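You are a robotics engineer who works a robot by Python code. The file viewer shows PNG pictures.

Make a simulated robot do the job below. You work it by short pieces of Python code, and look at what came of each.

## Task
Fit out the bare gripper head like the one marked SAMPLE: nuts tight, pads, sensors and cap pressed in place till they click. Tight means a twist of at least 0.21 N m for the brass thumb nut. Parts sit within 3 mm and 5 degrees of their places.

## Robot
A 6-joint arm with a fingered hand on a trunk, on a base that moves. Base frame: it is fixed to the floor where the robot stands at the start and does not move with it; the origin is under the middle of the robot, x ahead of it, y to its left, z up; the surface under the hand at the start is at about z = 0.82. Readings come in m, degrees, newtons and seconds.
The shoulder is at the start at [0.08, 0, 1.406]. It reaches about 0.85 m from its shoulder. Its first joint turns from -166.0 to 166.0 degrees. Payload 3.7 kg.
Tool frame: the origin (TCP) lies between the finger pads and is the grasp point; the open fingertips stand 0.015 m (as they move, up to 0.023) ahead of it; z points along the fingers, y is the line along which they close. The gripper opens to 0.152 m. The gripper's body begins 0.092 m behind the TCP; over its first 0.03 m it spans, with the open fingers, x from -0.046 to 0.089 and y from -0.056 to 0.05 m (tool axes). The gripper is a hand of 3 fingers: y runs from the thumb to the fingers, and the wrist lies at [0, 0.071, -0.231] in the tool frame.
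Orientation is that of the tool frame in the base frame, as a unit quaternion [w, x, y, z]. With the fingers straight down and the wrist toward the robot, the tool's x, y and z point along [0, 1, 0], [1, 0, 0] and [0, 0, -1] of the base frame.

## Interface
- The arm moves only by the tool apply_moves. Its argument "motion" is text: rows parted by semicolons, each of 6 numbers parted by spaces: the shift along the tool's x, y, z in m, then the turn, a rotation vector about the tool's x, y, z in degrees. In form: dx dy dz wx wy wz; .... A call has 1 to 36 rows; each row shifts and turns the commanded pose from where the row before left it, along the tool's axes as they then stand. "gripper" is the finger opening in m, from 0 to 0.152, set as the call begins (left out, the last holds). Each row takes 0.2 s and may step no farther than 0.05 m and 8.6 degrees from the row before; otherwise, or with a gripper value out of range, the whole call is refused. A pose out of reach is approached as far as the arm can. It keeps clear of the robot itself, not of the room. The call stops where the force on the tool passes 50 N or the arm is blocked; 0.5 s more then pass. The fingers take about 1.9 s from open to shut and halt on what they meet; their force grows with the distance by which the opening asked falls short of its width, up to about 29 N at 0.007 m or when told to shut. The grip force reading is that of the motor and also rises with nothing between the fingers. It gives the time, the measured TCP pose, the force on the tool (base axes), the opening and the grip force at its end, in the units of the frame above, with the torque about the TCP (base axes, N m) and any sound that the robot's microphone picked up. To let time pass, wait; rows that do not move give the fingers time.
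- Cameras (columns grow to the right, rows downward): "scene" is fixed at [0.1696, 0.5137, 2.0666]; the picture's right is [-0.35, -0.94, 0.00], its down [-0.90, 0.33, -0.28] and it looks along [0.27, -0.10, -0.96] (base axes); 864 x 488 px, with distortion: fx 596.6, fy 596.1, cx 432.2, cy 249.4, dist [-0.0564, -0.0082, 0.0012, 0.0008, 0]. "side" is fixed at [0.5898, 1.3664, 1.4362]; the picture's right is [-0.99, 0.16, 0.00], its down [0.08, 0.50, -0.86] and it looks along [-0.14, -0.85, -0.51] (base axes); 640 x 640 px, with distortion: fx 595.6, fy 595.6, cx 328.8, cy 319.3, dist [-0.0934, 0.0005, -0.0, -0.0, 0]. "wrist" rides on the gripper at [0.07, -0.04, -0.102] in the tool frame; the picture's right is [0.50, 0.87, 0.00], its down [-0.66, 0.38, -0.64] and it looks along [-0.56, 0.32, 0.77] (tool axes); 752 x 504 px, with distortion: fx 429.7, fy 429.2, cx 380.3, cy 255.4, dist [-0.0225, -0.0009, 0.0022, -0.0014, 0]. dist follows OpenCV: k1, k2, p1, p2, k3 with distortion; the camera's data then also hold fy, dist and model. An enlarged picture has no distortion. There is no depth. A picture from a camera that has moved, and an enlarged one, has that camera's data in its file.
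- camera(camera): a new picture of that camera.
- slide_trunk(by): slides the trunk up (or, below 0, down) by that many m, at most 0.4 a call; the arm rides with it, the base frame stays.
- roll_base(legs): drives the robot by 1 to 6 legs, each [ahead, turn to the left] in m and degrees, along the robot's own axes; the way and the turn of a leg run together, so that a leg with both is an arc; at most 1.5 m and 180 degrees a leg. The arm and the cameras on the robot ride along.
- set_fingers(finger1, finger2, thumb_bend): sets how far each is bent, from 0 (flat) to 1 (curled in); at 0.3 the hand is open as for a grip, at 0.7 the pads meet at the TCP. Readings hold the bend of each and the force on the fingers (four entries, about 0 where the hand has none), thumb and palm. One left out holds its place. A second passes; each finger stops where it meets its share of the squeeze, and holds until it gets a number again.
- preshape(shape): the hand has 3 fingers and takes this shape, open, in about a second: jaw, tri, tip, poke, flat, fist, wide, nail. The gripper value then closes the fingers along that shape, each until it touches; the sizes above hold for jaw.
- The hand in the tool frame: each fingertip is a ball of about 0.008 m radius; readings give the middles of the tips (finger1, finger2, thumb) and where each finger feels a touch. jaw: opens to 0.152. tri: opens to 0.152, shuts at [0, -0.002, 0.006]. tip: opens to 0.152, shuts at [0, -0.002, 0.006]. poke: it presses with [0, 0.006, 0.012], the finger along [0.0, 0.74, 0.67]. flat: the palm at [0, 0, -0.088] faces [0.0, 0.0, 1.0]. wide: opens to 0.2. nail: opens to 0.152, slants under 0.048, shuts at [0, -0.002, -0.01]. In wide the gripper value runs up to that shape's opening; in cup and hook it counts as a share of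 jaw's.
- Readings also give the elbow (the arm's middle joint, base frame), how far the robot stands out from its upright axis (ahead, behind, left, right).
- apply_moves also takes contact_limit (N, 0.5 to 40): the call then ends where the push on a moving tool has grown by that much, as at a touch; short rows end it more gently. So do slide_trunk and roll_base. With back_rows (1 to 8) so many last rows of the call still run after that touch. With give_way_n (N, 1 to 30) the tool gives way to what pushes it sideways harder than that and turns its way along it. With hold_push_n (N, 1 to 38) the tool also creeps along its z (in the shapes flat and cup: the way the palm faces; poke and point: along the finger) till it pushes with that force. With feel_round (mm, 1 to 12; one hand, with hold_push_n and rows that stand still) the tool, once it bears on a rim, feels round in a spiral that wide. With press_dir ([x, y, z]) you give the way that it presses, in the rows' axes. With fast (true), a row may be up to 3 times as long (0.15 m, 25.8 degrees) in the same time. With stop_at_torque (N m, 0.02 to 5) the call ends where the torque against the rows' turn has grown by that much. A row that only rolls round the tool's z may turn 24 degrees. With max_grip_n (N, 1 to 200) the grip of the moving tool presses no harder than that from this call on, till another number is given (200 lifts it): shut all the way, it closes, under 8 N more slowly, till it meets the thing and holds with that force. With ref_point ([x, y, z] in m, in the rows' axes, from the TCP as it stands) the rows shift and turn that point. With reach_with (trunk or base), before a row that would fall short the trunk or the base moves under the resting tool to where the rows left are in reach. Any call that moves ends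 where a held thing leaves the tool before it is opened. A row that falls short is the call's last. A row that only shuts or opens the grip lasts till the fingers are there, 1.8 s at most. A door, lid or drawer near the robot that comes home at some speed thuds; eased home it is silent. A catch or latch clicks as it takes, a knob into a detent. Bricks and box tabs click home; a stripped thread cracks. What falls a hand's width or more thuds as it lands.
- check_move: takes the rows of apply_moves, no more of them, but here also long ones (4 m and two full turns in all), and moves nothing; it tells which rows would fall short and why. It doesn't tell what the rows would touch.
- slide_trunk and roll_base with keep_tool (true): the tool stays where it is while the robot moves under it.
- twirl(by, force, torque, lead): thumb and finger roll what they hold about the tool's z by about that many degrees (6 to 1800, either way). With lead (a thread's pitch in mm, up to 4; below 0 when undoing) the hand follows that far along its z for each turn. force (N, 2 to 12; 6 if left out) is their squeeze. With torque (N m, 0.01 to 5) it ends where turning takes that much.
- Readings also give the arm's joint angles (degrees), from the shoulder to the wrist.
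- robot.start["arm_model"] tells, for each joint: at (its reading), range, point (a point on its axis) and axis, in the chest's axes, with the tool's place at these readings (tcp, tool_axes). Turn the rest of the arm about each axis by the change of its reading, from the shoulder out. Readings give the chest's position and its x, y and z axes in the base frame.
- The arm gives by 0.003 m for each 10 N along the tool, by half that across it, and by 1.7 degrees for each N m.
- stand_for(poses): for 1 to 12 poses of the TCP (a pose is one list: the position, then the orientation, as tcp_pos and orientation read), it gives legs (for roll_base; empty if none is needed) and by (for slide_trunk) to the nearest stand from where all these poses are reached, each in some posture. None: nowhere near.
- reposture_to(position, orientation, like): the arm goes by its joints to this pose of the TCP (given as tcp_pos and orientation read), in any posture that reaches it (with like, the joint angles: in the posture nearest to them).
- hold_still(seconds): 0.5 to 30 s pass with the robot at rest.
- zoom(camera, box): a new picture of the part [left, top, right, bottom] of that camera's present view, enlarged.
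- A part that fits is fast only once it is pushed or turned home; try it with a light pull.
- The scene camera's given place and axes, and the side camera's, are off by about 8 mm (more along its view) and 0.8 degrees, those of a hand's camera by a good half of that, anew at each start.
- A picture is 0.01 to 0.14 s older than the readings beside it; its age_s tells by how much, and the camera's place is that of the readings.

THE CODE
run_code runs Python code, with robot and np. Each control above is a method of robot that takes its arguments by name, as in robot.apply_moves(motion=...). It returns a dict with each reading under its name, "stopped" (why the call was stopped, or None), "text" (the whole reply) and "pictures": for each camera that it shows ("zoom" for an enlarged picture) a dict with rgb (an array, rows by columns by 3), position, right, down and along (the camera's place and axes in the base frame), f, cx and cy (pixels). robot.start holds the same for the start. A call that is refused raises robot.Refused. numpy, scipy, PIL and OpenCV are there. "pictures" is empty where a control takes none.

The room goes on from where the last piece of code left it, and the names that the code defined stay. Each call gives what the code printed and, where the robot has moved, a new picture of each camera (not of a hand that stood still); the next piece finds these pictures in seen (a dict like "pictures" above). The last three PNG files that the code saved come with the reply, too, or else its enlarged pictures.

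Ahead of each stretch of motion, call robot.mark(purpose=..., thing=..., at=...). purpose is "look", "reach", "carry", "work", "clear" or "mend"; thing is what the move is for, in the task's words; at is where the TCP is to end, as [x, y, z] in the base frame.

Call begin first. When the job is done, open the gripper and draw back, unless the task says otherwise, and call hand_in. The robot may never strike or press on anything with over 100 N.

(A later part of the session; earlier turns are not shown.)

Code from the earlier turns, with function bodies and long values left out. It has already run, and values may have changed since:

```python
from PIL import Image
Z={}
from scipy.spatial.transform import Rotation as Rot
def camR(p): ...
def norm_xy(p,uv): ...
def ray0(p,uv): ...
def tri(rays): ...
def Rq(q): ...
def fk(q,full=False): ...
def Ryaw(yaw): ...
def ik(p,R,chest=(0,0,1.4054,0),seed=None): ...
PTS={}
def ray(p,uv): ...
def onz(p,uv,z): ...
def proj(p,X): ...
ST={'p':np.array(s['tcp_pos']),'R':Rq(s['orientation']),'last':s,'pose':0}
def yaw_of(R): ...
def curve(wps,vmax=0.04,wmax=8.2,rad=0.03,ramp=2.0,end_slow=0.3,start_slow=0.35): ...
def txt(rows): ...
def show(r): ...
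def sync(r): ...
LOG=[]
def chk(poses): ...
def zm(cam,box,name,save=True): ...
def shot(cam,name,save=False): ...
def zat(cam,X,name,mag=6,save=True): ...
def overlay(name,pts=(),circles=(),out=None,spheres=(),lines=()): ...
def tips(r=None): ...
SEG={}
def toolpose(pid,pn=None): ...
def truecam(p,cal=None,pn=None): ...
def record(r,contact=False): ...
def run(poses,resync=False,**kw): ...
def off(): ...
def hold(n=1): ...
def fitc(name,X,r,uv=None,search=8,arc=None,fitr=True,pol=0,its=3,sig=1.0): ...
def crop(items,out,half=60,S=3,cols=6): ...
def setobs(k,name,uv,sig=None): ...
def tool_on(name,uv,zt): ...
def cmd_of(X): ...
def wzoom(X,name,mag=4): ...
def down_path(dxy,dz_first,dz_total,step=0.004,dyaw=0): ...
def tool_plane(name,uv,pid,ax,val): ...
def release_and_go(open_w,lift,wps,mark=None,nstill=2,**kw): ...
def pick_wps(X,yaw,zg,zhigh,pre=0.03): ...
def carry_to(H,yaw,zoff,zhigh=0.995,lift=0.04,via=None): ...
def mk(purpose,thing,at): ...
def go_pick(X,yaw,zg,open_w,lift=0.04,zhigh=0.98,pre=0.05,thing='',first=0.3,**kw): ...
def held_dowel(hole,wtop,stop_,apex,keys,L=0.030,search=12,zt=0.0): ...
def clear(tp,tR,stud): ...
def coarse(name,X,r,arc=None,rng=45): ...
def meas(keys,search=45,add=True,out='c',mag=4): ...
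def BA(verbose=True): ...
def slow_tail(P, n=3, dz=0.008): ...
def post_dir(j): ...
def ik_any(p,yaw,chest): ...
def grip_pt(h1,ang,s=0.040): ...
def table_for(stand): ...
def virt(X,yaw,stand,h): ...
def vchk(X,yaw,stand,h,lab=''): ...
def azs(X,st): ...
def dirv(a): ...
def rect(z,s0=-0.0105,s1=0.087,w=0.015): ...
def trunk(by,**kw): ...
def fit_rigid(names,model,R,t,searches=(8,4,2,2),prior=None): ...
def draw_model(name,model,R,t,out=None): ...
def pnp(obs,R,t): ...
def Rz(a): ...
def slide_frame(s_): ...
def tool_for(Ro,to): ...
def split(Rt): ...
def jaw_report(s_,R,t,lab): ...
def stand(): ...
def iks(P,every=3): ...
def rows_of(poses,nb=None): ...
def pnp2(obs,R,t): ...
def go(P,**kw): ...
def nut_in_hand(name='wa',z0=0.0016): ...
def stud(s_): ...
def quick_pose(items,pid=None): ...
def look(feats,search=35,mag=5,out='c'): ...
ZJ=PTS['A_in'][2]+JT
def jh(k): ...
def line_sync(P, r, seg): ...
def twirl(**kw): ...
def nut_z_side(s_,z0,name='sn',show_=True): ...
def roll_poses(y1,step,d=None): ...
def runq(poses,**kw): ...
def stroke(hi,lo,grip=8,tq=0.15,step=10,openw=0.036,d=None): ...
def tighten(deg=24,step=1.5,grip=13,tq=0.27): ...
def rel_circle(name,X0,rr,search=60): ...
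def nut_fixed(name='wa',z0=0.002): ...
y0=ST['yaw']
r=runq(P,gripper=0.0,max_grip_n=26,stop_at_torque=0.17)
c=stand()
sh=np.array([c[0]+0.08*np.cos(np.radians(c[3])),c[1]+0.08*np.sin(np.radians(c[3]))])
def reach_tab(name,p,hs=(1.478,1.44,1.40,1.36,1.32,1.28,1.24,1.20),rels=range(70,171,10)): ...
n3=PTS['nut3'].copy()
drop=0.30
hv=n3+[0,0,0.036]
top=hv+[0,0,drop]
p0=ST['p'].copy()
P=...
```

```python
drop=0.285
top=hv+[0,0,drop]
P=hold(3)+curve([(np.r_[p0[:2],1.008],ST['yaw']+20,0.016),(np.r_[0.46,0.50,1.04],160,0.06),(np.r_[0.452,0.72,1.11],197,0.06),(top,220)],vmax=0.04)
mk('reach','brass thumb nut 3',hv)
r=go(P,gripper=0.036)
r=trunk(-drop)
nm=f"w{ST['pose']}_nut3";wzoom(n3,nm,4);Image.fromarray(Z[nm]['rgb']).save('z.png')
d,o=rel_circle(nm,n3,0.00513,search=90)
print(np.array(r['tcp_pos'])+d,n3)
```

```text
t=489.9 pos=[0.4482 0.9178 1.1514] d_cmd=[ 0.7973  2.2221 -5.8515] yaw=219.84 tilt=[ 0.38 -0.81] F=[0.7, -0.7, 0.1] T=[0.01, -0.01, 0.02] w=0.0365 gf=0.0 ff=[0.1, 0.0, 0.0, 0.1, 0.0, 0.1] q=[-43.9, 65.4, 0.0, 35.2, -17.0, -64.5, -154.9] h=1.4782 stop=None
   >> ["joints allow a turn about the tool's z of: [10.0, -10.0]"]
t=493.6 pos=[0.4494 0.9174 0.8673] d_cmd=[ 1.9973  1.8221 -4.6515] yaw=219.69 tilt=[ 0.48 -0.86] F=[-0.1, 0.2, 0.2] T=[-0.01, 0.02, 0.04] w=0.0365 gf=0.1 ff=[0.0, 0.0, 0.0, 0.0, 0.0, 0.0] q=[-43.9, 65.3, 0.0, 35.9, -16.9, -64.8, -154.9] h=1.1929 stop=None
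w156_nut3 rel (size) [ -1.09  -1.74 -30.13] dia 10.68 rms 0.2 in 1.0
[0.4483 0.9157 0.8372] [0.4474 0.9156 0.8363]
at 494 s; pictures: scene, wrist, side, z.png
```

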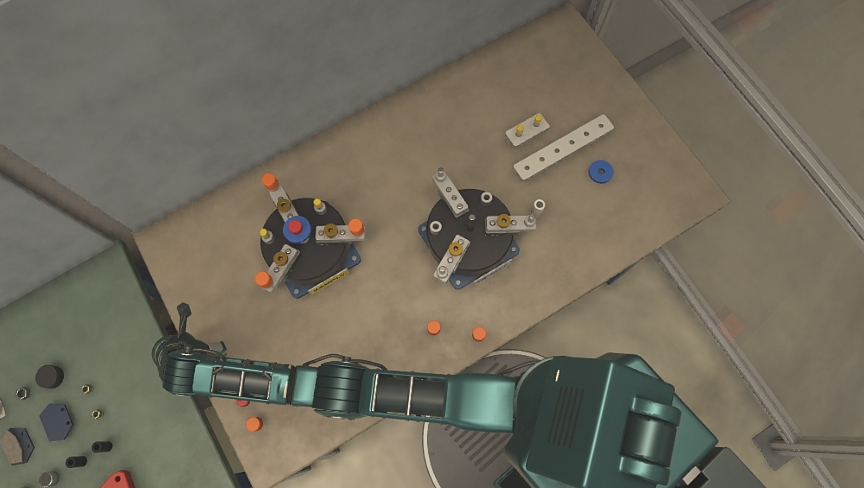

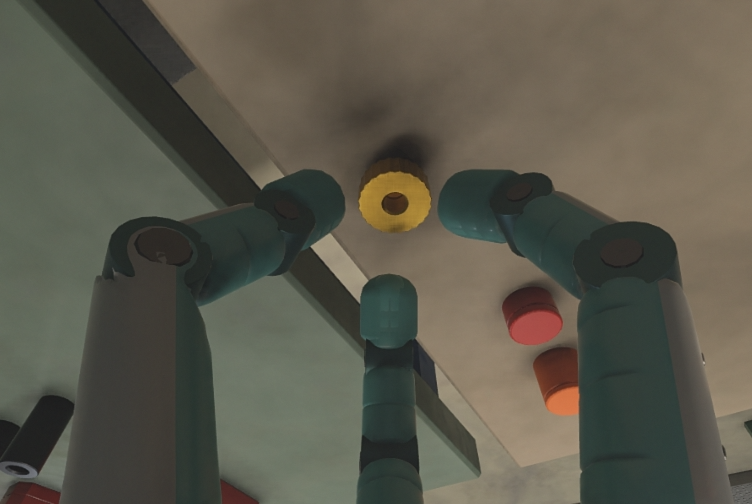

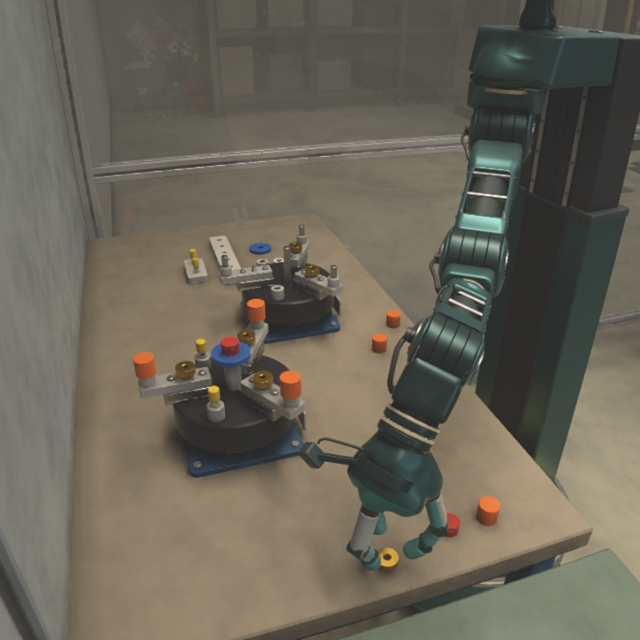

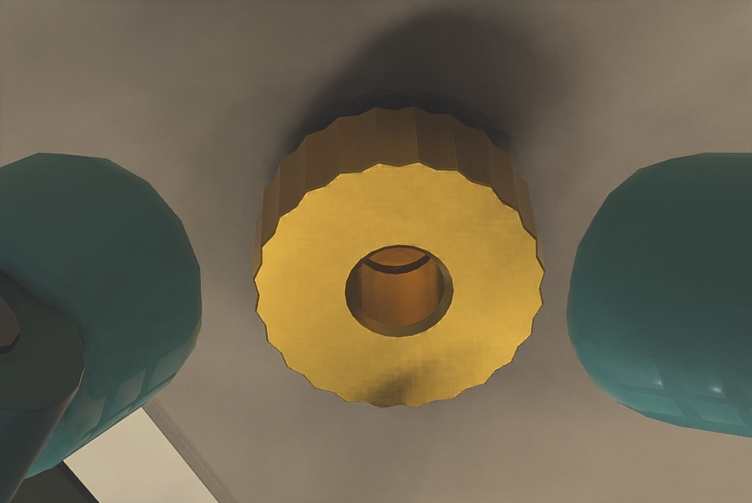

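```python
def resync(rs):
    ST['p']=np.mean([x['tcp_pos'] for x in rs],0) if isinstance(rs[0],dict) else np.mean(rs,0)
def sync_mean(p,R):
    ST['p']=np.array(p,float);ST['R']=R;y=yaw_of(R);ST['yaw']+=((y-ST['yaw']+180)%360-180);ST['seg']+=1;SEG[ST['seg']]=np.zeros(3)
Rm=Rot.from_matrix([Rq(LOG[-1][2]['orientation']),Rq(r['orientation'])]).mean().as_matrix()
pm=(np.array(r['tcp_pos'])+np.array(LOG[-1][2]['tcp_pos'])+[0,0,1.1929-1.4782])/2
print(pm,np.degrees(Rm[:2,2]))
sync_mean(pm,Rm)
P=down_path([-0.0009,-0.0020],0.015,0.0275,step=0.005,dyaw=0)
chk(P)
mk('reach','brass thumb nut 3',n3+[0,0,0.002])
r=run(P,gripper=0.042,contact_limit=4)
zm('wrist',[300,180,488,306],'wa',False)
tp,tR=toolpose(ST['pose'])
d,o=rel_circle('wa',tp+[0,0,-0.002],0.00513)
```

```text
[0.4488 0.9176 0.8667] [ 0.4312 -0.8348]
6 rows; every row is in reach
fingertips at the last pose, as now bent (base frame): [[0.453, 0.89, 0.833], [0.424, 0.924, 0.833], [0.468, 0.932, 0.833]]
t=495.2 pos=[0.448  0.9157 0.8391] d_cmd=[ 0.1  0.1 -0.1] yaw=219.59 tilt=[-0.11  0.3 ] F=[-0.2, -0.8, -0.5] T=[0.0, -0.01, 0.0] w=0.0425 gf=0.0 ff=[0.0, 0.0, 0.1, 0.0, 0.0, 0.1] q=[-43.5, 62.6, 0.0, 35.7, -16.4, -61.4, -154.0] h=1.1929 stop=None
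   >> ["joints allow a turn about the tool's z of: [10.0, -10.0]"]
wa rel (size) [-0.01  0.35 -2.41] dia 10.22 rms 0.2 in 1.0
at 495 s; pictures: scene, wrist, side, 615_zoom.png
```

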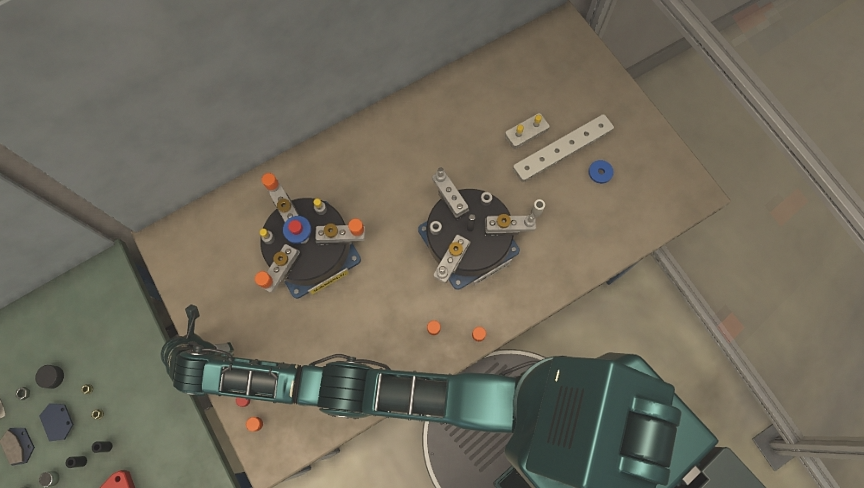

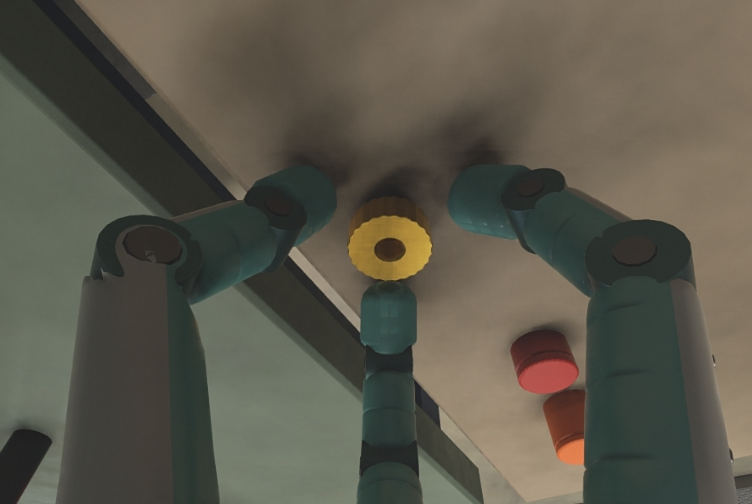

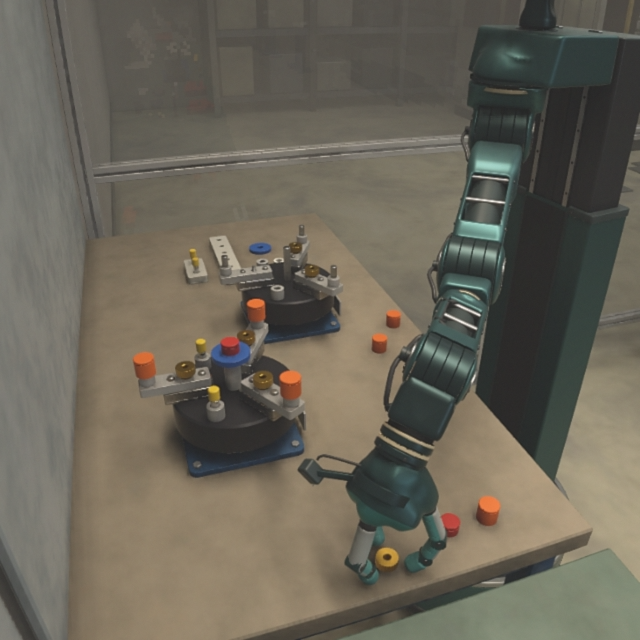

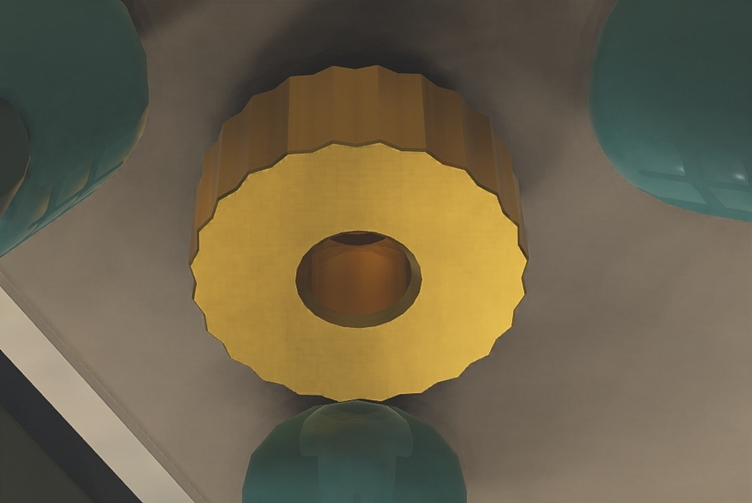

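```python
p0=ST['p'].copy();dd=np.array([0.0,0.0002,-0.0004])
P=[(p0+dd*min(1,(i+1)/2),ST['yaw']) for i in range(6)]
r=run(P,gripper=0.0,max_grip_n=14)
zm('wrist',[300,180,488,306],'wa',False);X,tp,tR=nut_in_hand()
wzoom(PTS['cap']+[0,0,-0.007],'capz',5);Image.fromarray(Z['capz']['rgb']).save('capz.png')
zat('side',PTS['sm_cap']+[0,0,-0.02],'smz',6)
zat('side',(PTS['cap']+PTS['pad3'])/2,'cpz',6)
```

```text
t=497.1 pos=[0.4491 0.9155 0.8399] d_cmd=[ 1.2 -0.3  1.1] yaw=219.59 tilt=[-0.11  0.3 ] F=[-0.3, 0.8, -0.9] T=[0.02, 0.0, -0.01] w=0.0237 gf=10.0 ff=[8.4, 8.6, 0.0, 0.0, 8.6, 0.0] q=[-43.5, 62.7, 0.0, 35.4, -16.4, -61.2, -153.9] h=1.1929 stop=None
   >> ['mean force: [0.04, 0.15, 0.1]', 'touch: [[0.0122, 0.0082, 0.0047], [-0.012, 0.0072, 0.0058], [-0.0001, -0.0119, 0.0062]]', "joints allow a turn about the tool's z of: [10.0, -10.0]"]
hole [0.1008 1.1734 2.3284] dia 10.190611276731554 0.23467202061274858 1.0
at 497 s; pictures: scene, wrist, side, capz.png, smz.png, cpz.png
```

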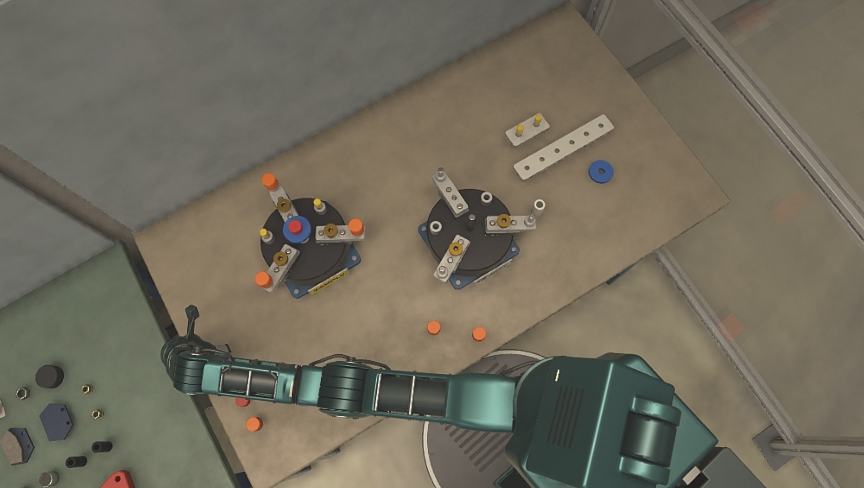

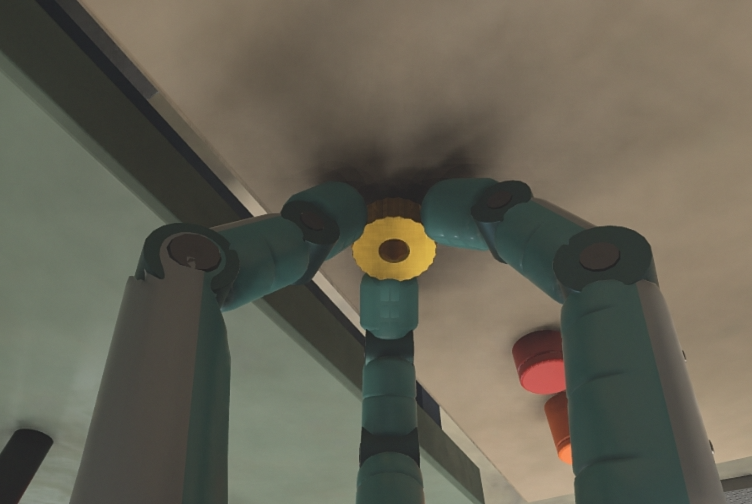

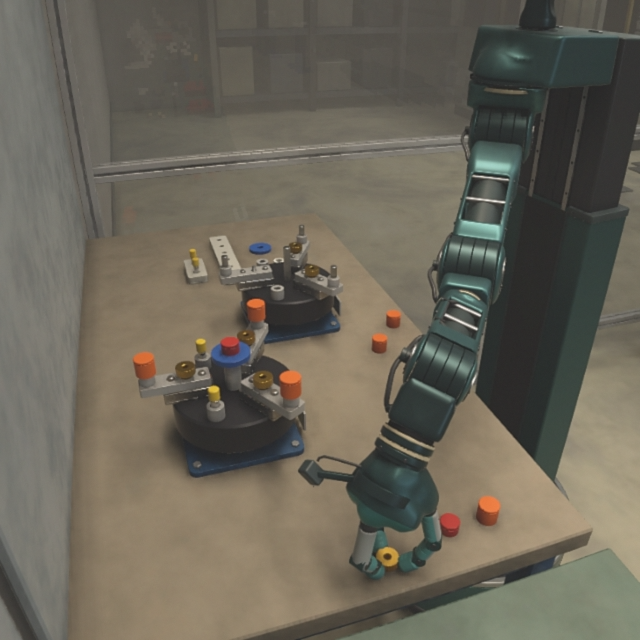

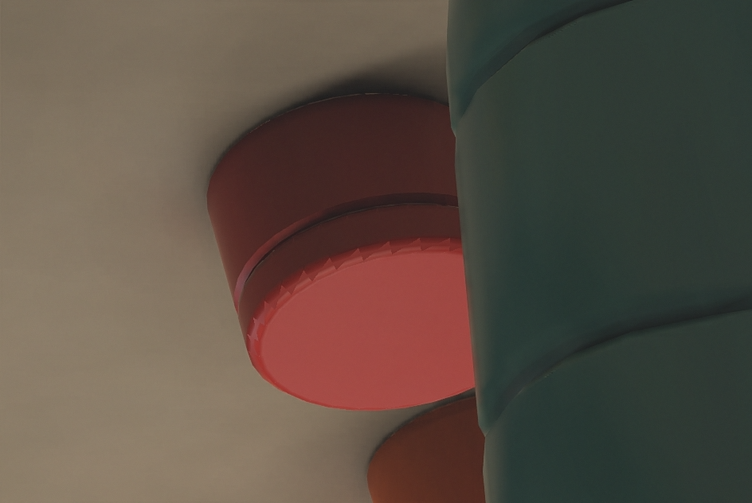

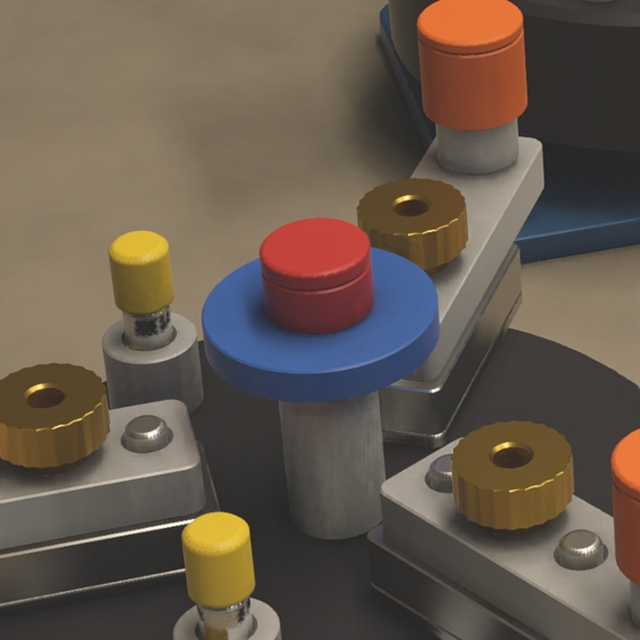

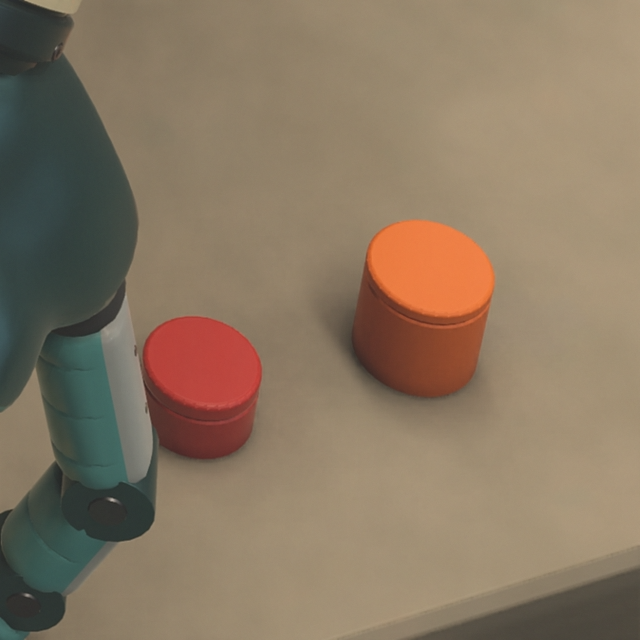

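```python
sa=stud('A');hv=sa+[0,0,0.025]
mk('carry','brass thumb nut 3',hv)
r=trunk(0.255)
P=slow_tail(curve([(np.r_[0.47,0.72,1.07],196,0.08),(np.r_[0.53,0.47,1.03],158,0.06),(np.r_[hv[:2],1.008],130,0.018),(hv,130)],vmax=0.04),n=4,dz=0.01)
print(len(P));chk(P);iks(P)
r=go(P)
zm('wrist',[300,180,488,306],'wa',False);X,tp,tR=nut_in_hand()
```

```text
t=500.7 pos=[0.4461 0.9144 1.0921] d_cmd=[-1.8 -1.4 -1.2] yaw=219.59 tilt=[-0.11  0.3 ] F=[-0.2, 0.3, -0.4] T=[0.03, 0.02, 0.02] w=0.0237 gf=10.1 ff=[8.3, 8.5, 0.1, 0.0, 8.3, 0.0] q=[-43.5, 62.4, 0.0, 35.8, -16.4, -61.5, -154.0] h=1.4474 stop=None
   >> ['touch: [[0.0114, 0.0085, 0.0052], [-0.0119, 0.008, 0.0057], [-0.0002, -0.0117, 0.0064]]']
22
22 rows; every row is in reach
fingertips at the last pose, as now bent (base frame): [[0.554, 0.313, 0.963], [0.581, 0.336, 0.962], [0.585, 0.303, 0.962]]
[0.4494 0.9025 1.0917] 218.2 [ -43.1   59.3    0.    42.4  -16.7  -65.2 -154. ] 0.0
[0.4608 0.8011 1.0796] 205.8 [ -38.    41.7    0.    76.8  -19.6  -83.3 -152.7] 0.0
[0.4782 0.6881 1.0647] 191.0 [ -29.8   29.6    0.    96.8  -23.2  -92.7 -150.5] 0.0
[0.5043 0.5772 1.0472] 174.3 [ -18.1   21.9    0.   106.3  -26.   -95.9 -147.5] 0.0
[0.5314 0.4665 1.0297] 157.1 [  -3.8   17.9    0.   108.4  -27.5  -95.3 -144.6] 0.0
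[0.562  0.3565 1.0137] 137.3 [  11.1   19.6    0.   101.9  -29.9  -93.  -138.6] 0.0
[0.5731 0.3169 0.9762] 130.0 [  16.1   19.7    0.    93.   -30.9  -86.5 -132.5] 0.0
[0.5731 0.3169 0.9697] 130.0 [  16.1   19.5    0.    92.   -30.9  -85.4 -131.9] 0.0
t=505.3 pos=[0.574  0.3164 0.9688] d_cmd=[ 0.8616 -0.4929 -0.8551] yaw=130.13 tilt=[-0.19  0.18] F=[-0.5, -0.7, -0.6] T=[0.03, 0.01, 0.0] w=0.0245 gf=14.3 ff=[12.1, 13.1, 0.0, 0.1, 11.9, 0.0] q=[16.5, 19.6, 0.0, 91.7, -30.6, -85.1, -132.1] h=1.4474 stop=None
   >> ['touch: [[0.0127, 0.0081, 0.0056], [-0.0119, 0.0086, 0.0048], [0.0004, -0.0115, 0.0052]]', "joints allow a turn about the tool's z of: [60.0, -30.0]"]
hole [0.5643 0.7565 1.5402] dia 10.26573849615431 0.21924063049119513 1.0
at 505 s; pictures: scene, wrist, side, 629_zoom.png
```

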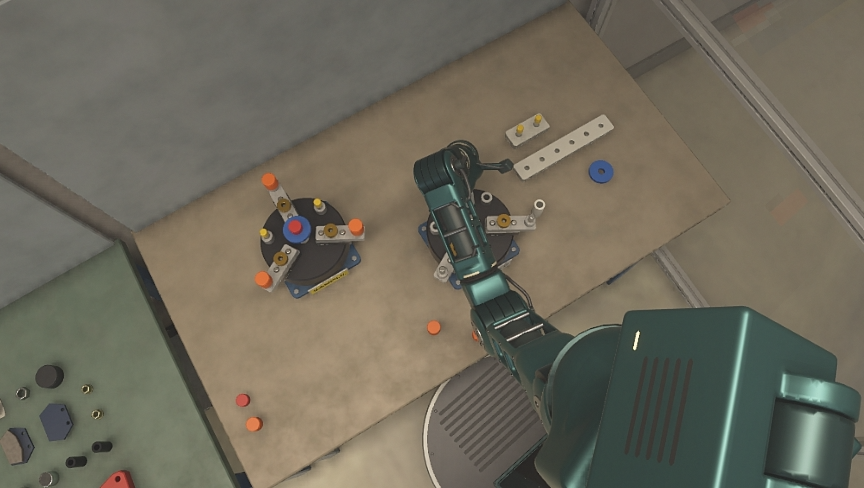

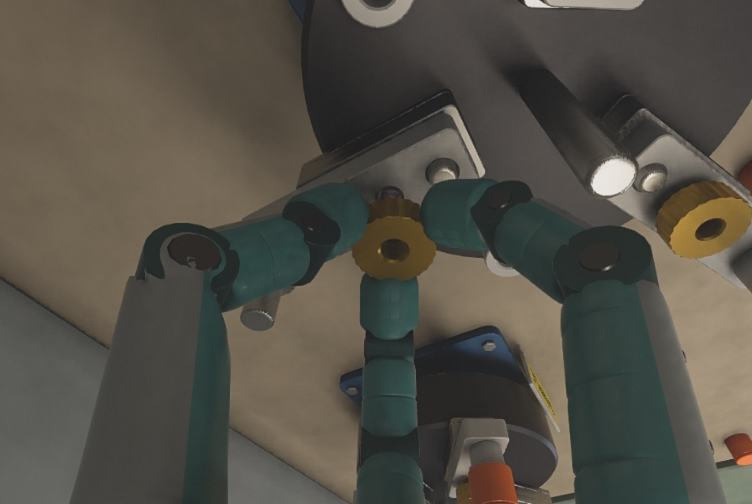

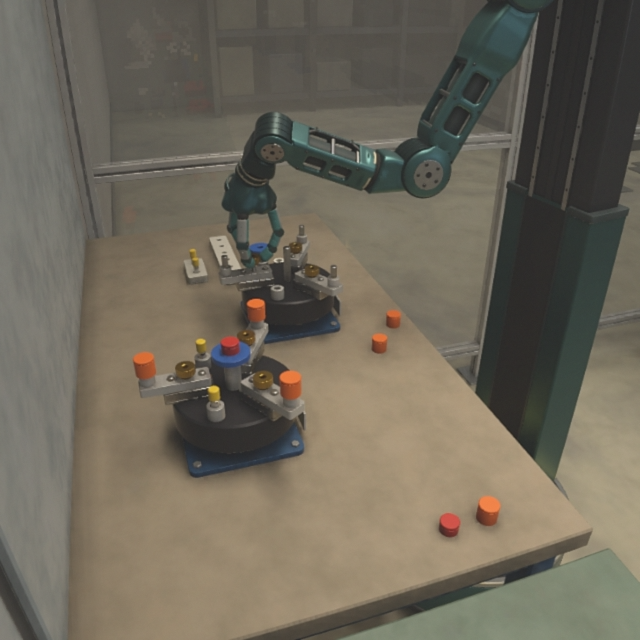

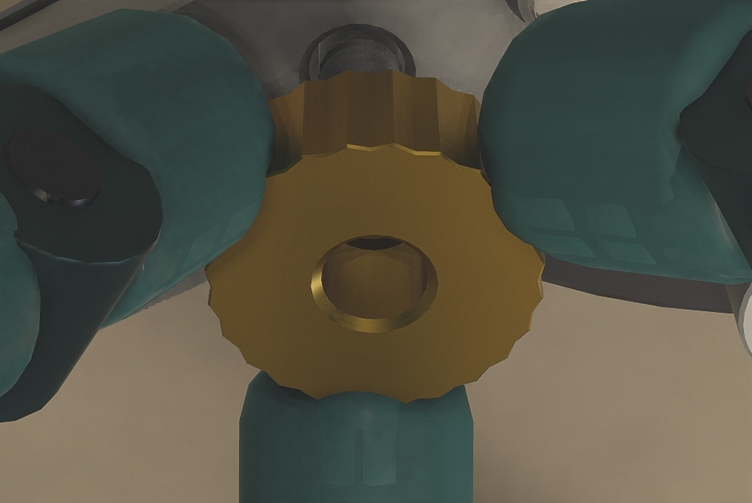

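```python
tp,tR=look([('post',PTS['post'],0.00573,None,0.3),('Ain',jh('A_in'),0.00628,[(170,10)],0.3),('Ast',jh('A_stud'),0.0057,[(170,10)],0.3),('Cin',jh('C_in'),0.00628,[(170,10)],0.5),('nutC',np.r_[stud('C')[:2],0.9523],0.00513,None,0.4)])
X=nut_fixed(z0=0.0019);Xb=X+tR[:,2]*0.0167
print('nut bottom - stud top',(Xb-sa)*1000)
```

```text
post d [-0.85  1.26  0.  ] dia 11.35 in 0.84
Ain d [0.06 0.96 0.  ] dia 12.56 in 0.96
Ast d [0.43 1.18 0.  ] dia 11.4 in 1.0
Cin d [-1.16  2.17  0.  ] dia 12.56 in 0.93
nutC d [-0.66  1.61  0.  ] dia 10.39 in 1.0
dev [ 0.13 -0.27 -1.42] [0.07 0.1  0.09] res [-0.6  0.5  0.4  0.2  0.6 -0.4 -1.1 -1.1  0.4 -0.1]
hole(tool) [0.32 0.92 1.9 ] 1.0
nut bottom - stud top [-0.748   0.2473  4.9811]
at 505 s; pictures: c.png
```

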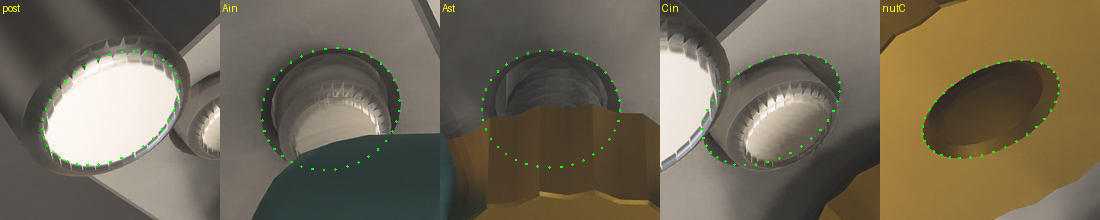

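```python
seg=ST['seg']
P=down_path([0.0007,-0.00025],0.004,0.0098,step=0.002)
mk('carry','brass thumb nut 3',np.r_[sa[:2],0.9585])
r=run(P,contact_limit=5)
if r['stopped']: line_sync(P,r,seg);record(r)
zm('wrist',[300,180,488,306],'wa',False)
tp,tR=look([('post',PTS['post'],0.00573,None,0.3),('Cin',jh('C_in'),0.00628,[(170,10)],0.5),('nutC',np.r_[stud('C')[:2],0.9523],0.00513,None,0.4)])
X,_,_=nut_in_hand();print(tp,X,(X-sa)*1000)
print(nut_z_side('A',0.958))
```

```text
t=506.5 pos=[0.574  0.316  0.9596] d_cmd=[ 0.1616 -0.6429 -0.2551] yaw=129.99 tilt=[-0.12  0.32] F=[-0.6, 0.2, 2.1] T=[0.0, -0.02, -0.02] w=0.0243 gf=13.6 ff=[12.7, 13.4, 0.1, 0.0, 12.7, 0.1] q=[16.6, 19.3, 0.0, 90.1, -30.7, -83.4, -131.1] h=1.4474 stop=None
   >> ['touch: [[0.0123, 0.0087, 0.0048], [-0.0121, 0.0077, 0.0051], [0.0001, -0.0122, 0.005]]', "joints allow a turn about the tool's z of: [60.0, -30.0]"]
post d [-0.59  0.72  0.  ] dia 11.33 in 0.82
Cin d [-0.81  1.68  0.  ] dia 12.56 in 0.97
nutC d [-0.13  0.8   0.  ] dia 10.32 in 1.0
dev [ 0.38 -0.64 -0.29] [0.12 0.06 0.03] res [-0.3  0.6 -0.7 -1.2  0.8 -0.2]
hole [0.5013 1.008  1.5038] dia 10.26943195626586 0.11795287787035541 1.0
[0.5742 0.316  0.9596] [0.5732 0.3165 0.9581] [ 0.0427 -0.4382 13.4051]
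0.9574999999999999
at 507 s; pictures: scene, wrist, side, c.png, sn_o.png
```

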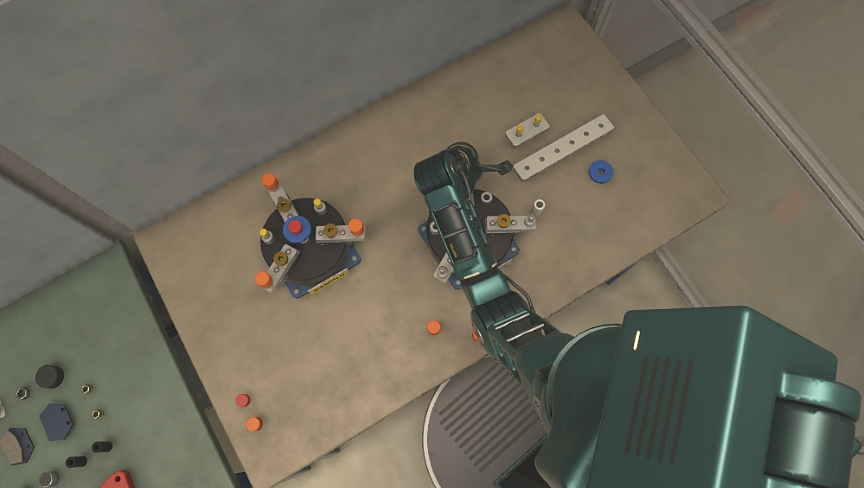

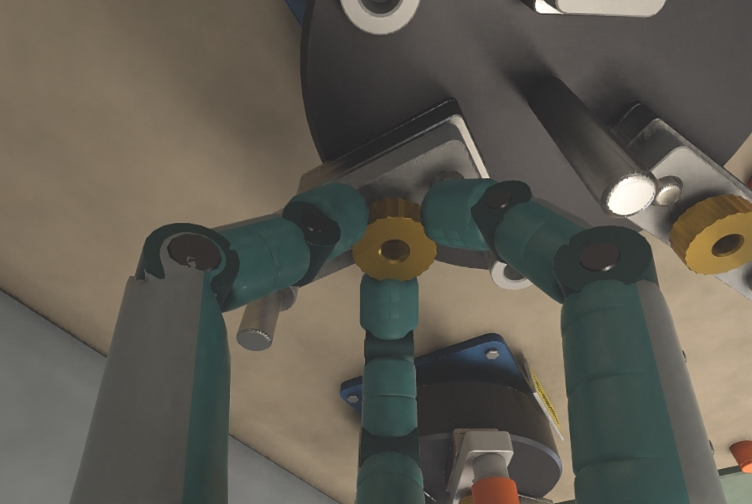

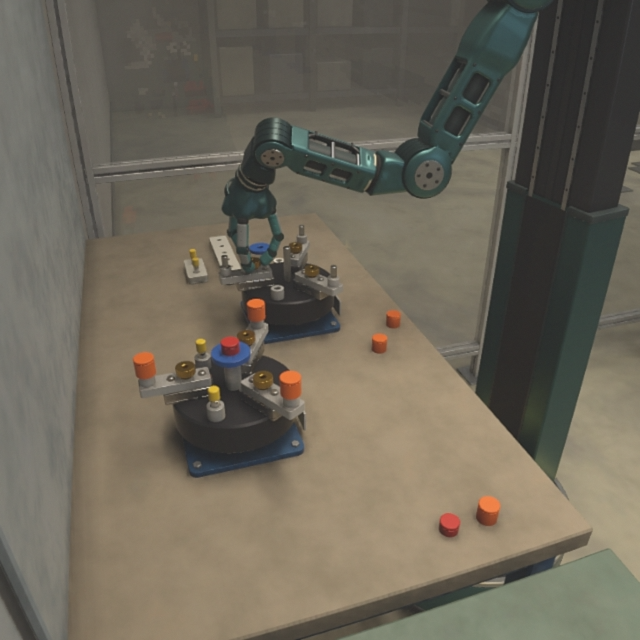

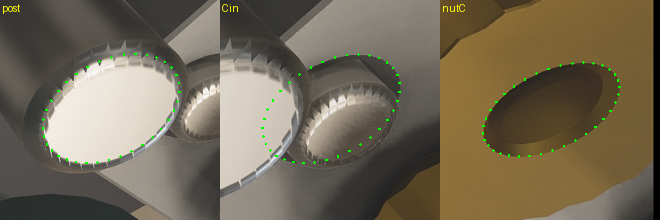

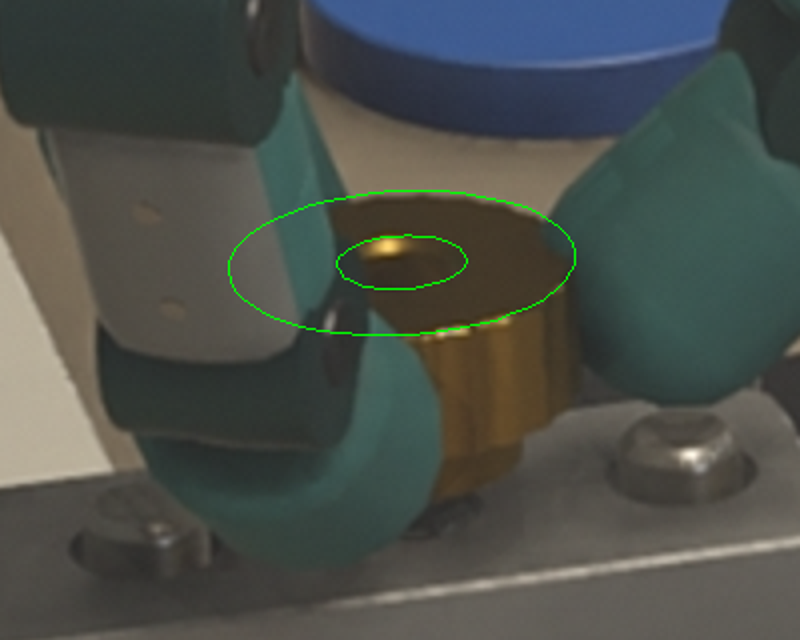

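```python
mk('work','brass thumb nut 3',np.r_[sa[:2],0.9565])
P=roll_poses(86,8,d=[-0.0006,-0.0004,-0.0005])
chk(P)
r=runq(P,stop_at_torque=0.15,max_grip_n=10)
print(nut_z_side('A',0.957,show_=False))
for hi in (164,160,156): chk(roll_poses(hi,12))
iks(roll_poses(160,12))
```

```text
7 rows; every row is in reach
fingertips at the last pose, as now bent (base frame): [[0.558, 0.327, 0.953], [0.592, 0.325, 0.953], [0.573, 0.299, 0.953]]
t=508.3 d=[-0.  -0.7 -0.5] yaw=86.0 F=[-0.8, -1.2, 4.4] Tz=0.04 w=0.024 ff=[9.4, 9.1, 9.6]  
0.9573999999999999
8 rows; every row is in reach
fingertips at the last pose, as now bent (base frame): [[0.56, 0.302, 0.953], [0.569, 0.335, 0.952], [0.591, 0.311, 0.952]]
8 rows; every row is in reach
fingertips at the last pose, as now bent (base frame): [[0.559, 0.303, 0.953], [0.57, 0.335, 0.952], [0.591, 0.31, 0.952]]
7 rows; every row is in reach
fingertips at the last pose, as now bent (base frame): [[0.558, 0.305, 0.953], [0.572, 0.336, 0.952], [0.59, 0.309, 0.952]]
[0.5732 0.3162 0.9594] 91.7 [  14.5   27.1    0.    77.3  -41.2 -102.8  -97.3] 0.0
[0.5732 0.3162 0.9594] 123.0 [  15.6   20.6    0.    88.2  -34.   -86.9 -124.4] 0.0
[0.5732 0.3162 0.9594] 154.3 [  19.7   16.2    0.    94.8  -16.4  -74.5 -155.7] 0.0
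[0.5732 0.3162 0.9594] 160.0 [  20.6   15.8    0.    95.5  -12.2  -73.1 -162.1] 0.0
at 508 s; pictures: scene, wrist, side, 647_zoom.png
```

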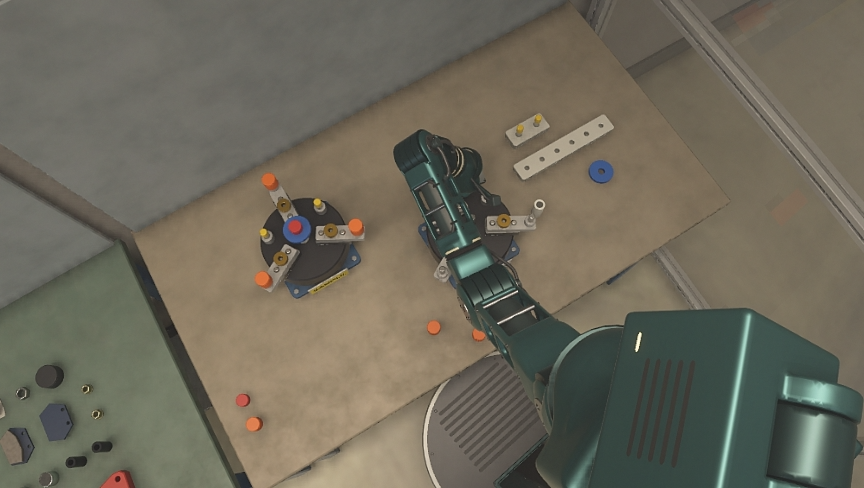

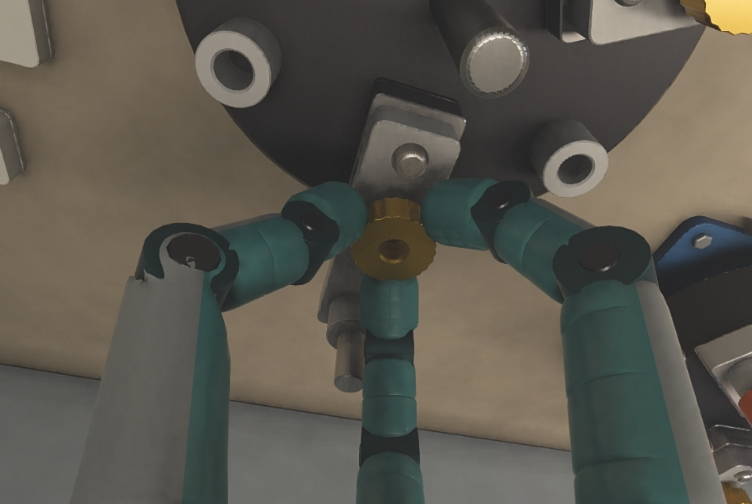

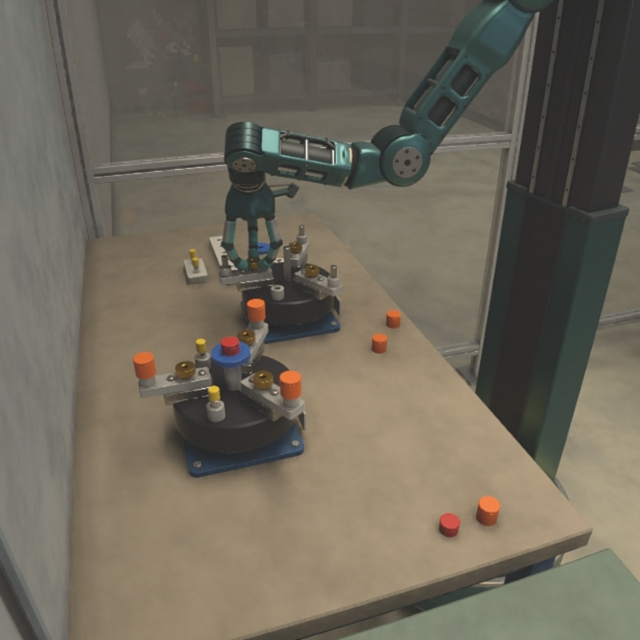

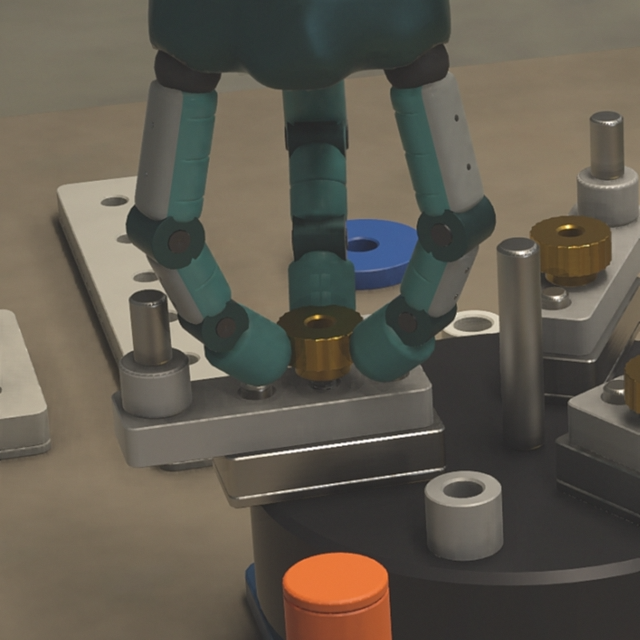

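```python
d=np.array([0.5730,0.3171,0.9568])-ST['p']
r=stroke(161,86,step=9,d=d)
for i in range(3):
    if r['stopped']: break
    r=stroke(161,86,step=9)
print(nut_z_side('A',0.956))
```

```text
t=512.1 d=[ 0.3  0.3 -1.7] yaw=161.0 F=[0.3, -0.5, -0.3] Tz=0.01 w=0.0366 ff=[0.0, 0.0, 0.0]  
t=515.8 d=[ 0.7  0.9 -0.9] yaw=86.0 F=[0.0, 0.0, -0.1] Tz=0.07 w=0.026 ff=[5.7, 12.9, 7.0]  
t=518.9 d=[ 1.3 -0.4 -1. ] yaw=161.0 F=[0.0, 0.5, 0.0] Tz=0.03 w=0.0363 ff=[0.0, 0.0, 0.1]  
t=522.6 d=[ 0.4  0.  -2. ] yaw=86.2 F=[-0.6, -1.0, 0.7] Tz=0.03 w=0.0254 ff=[6.6, 8.9, 6.5]  
t=525.7 d=[ 0.5 -0.1 -2.1] yaw=161.0 F=[-0.8, 0.1, 0.3] Tz=-0.05 w=0.0359 ff=[0.1, 0.0, 0.1]  
t=527.9 d=[-0.8 -2.5 -1.3] yaw=145.7 F=[0.0, 0.0, -1.3] Tz=-0.04 w=0.0251 ff=[9.2, 7.7, 4.5] stopped in row 6: the torque grew by the amount asked; the commanded pose is now the measured one 
0.95705
at 528 s; pictures: scene, wrist, side, sn_o.png
```

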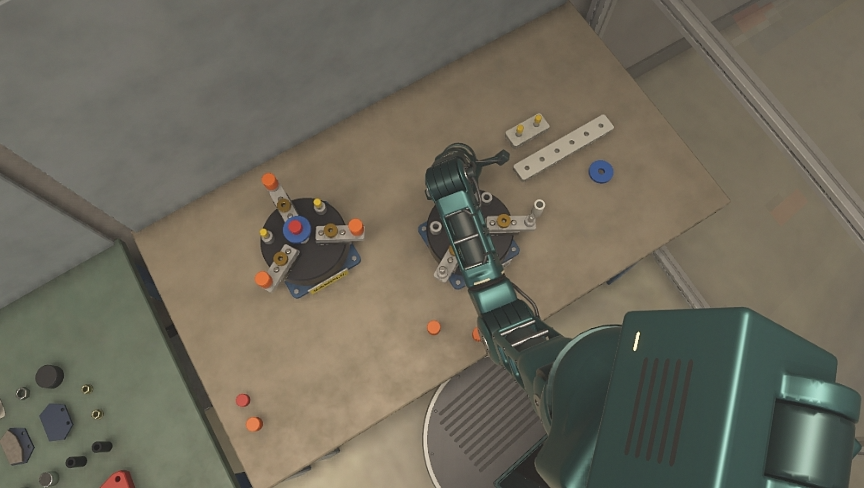

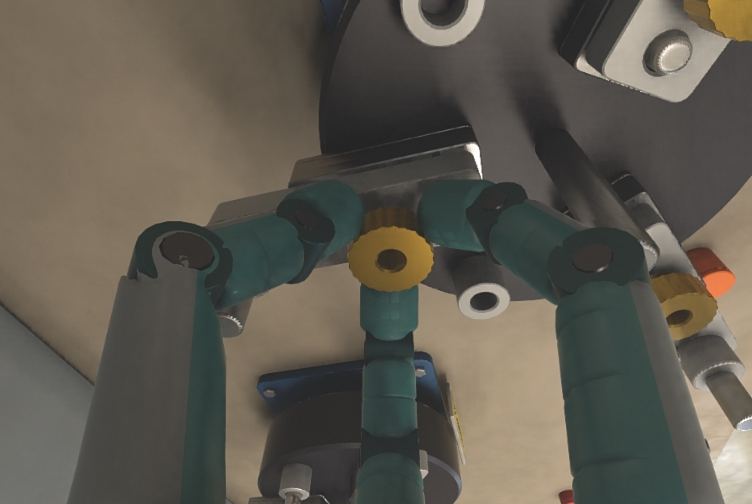

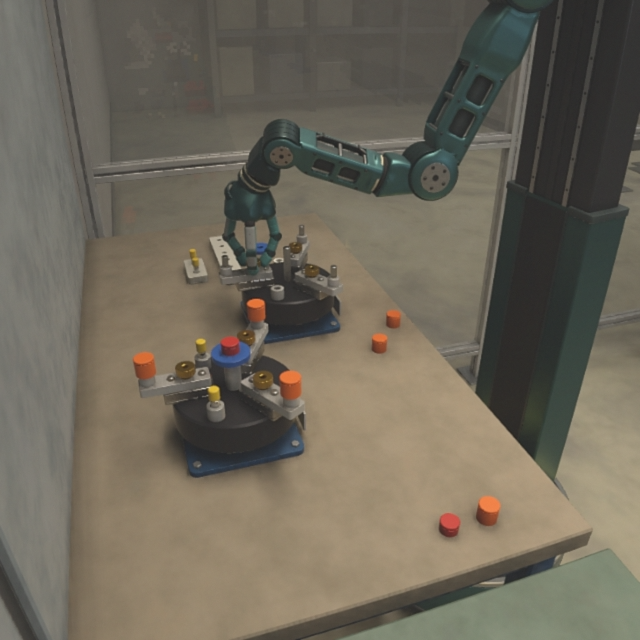

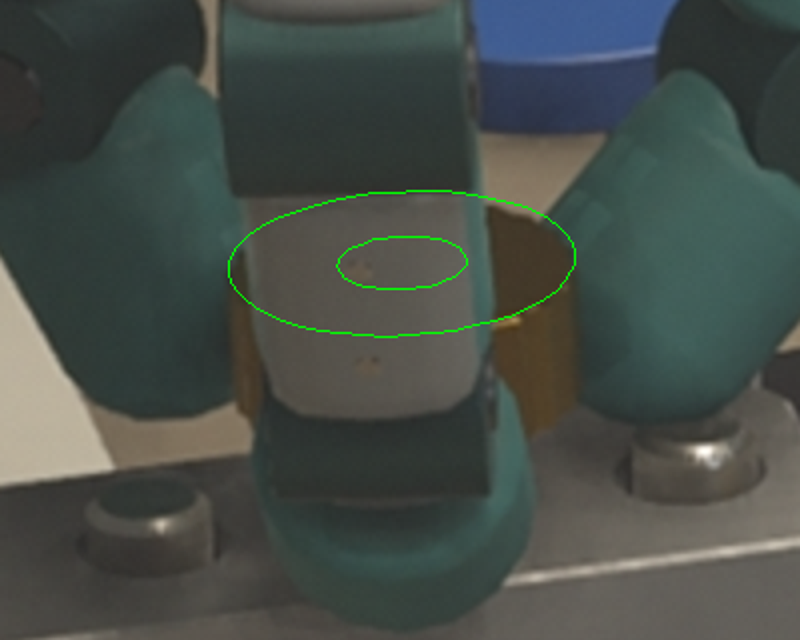

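```python
sync(r);ST['seg']+=1;SEG[ST['seg']]=np.zeros(3);record(r)
print(ST['p'],np.degrees(ST['R'][:2,2]),ST['yaw'],r['touch'])
tp,tR=look([('S2',PTS['S2'],0.01147,None,0.3),('Bin',np.r_[PTS['B_in'][:2],ZJ],0.00628,[(170,10)],0.5),('nutC',np.r_[stud('C')[:2],0.9523],0.00513,None,0.4),('nutA',np.r_[stud('A')[:2],0.9568],0.00513,None,0.2)])
print(tp,np.degrees(tR[:2,2]))
```

```text
[0.5722 0.3146 0.9555] [ 0.0535 -0.1013] 145.69329171538396 [[0.0109, 0.0086, 0.0072], [-0.0135, 0.0079, 0.0055], [-0.0005, -0.0124, 0.005]]
S2 d [-1.19  0.38  0.  ] dia 23.1 in 0.99
Bin d [-0.66 -0.41  0.  ] dia 12.56 in 0.97
nutC d [-1.32 -0.13  0.  ] dia 10.4 in 0.98
nutA d [-0.77 -0.51  0.  ] dia 10.35 in 1.0
dev [ 0.8   0.44 -0.17] [-0.06 -0.04 -0.04] res [-0.7 -1.2  0.5 -0.1 -0.5 -0.   0.2  0.8]
[0.573  0.315  0.9553] [ 0.0976 -0.1661]
at 528 s; pictures: c.png
```

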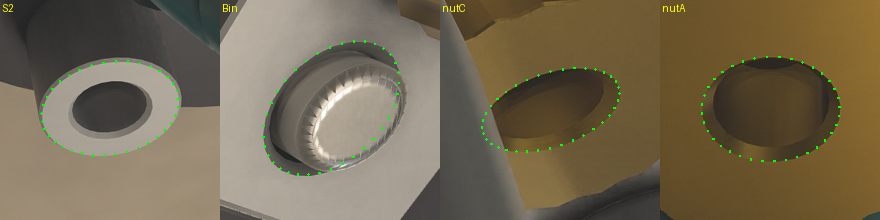

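```python
ST['p']=tp.copy()
dd=np.array([0.0,0.0012,0.0014])
P=roll_poses(86,8);P=[(ST['p']+dd*min(1,(i+1)/2),y) for i,(p,y) in enumerate(P)]
r=runq(P,stop_at_torque=0.15)
if not r['stopped']:
    for i in range(3):
        r=stroke(161,86,step=9,d=np.array([0,0.0005,0.0003]) if i==0 else None)
        if r['stopped']: break
print(nut_z_side('A',0.956))
```

```text
t=530.2 d=[-0.3  0.8 -1.6] yaw=86.1 F=[-2.4, -0.5, -1.7] Tz=0.05 w=0.0253 ff=[6.9, 10.0, 5.5]  
t=533.3 d=[ 0.8 -0.7 -0. ] yaw=160.9 F=[-0.3, -0.3, -0.2] Tz=0.0 w=0.0373 ff=[0.0, 0.0, 0.1]  
t=536.5 d=[-0.  -1.5 -0.1] yaw=86.1 F=[0.3, 0.9, 0.0] Tz=0.01 w=0.0252 ff=[5.5, 4.8, 3.7]  
t=539.7 d=[-0.5 -1.2 -0.3] yaw=161.2 F=[0.0, -0.4, -0.1] Tz=0.02 w=0.0356 ff=[0.1, 0.1, 0.0]  
t=543.8 d=[ 1.1  0.8 -1.9] yaw=86.2 F=[-1.8, 0.3, -1.8] Tz=0.06 w=0.0247 ff=[6.4, 6.6, 6.4]  
t=547.3 d=[ 1.5 -0.4 -1. ] yaw=161.0 F=[0.5, 0.2, -0.3] Tz=0.01 w=0.0362 ff=[0.0, 0.0, 0.0]  
t=550.8 d=[ 1.2 -0.8 -1.4] yaw=85.9 F=[-0.6, 0.7, 0.2] Tz=0.03 w=0.0262 ff=[4.6, 4.0, 4.2]  
0.9559
at 551 s; pictures: scene, wrist, side, sn_o.png
```

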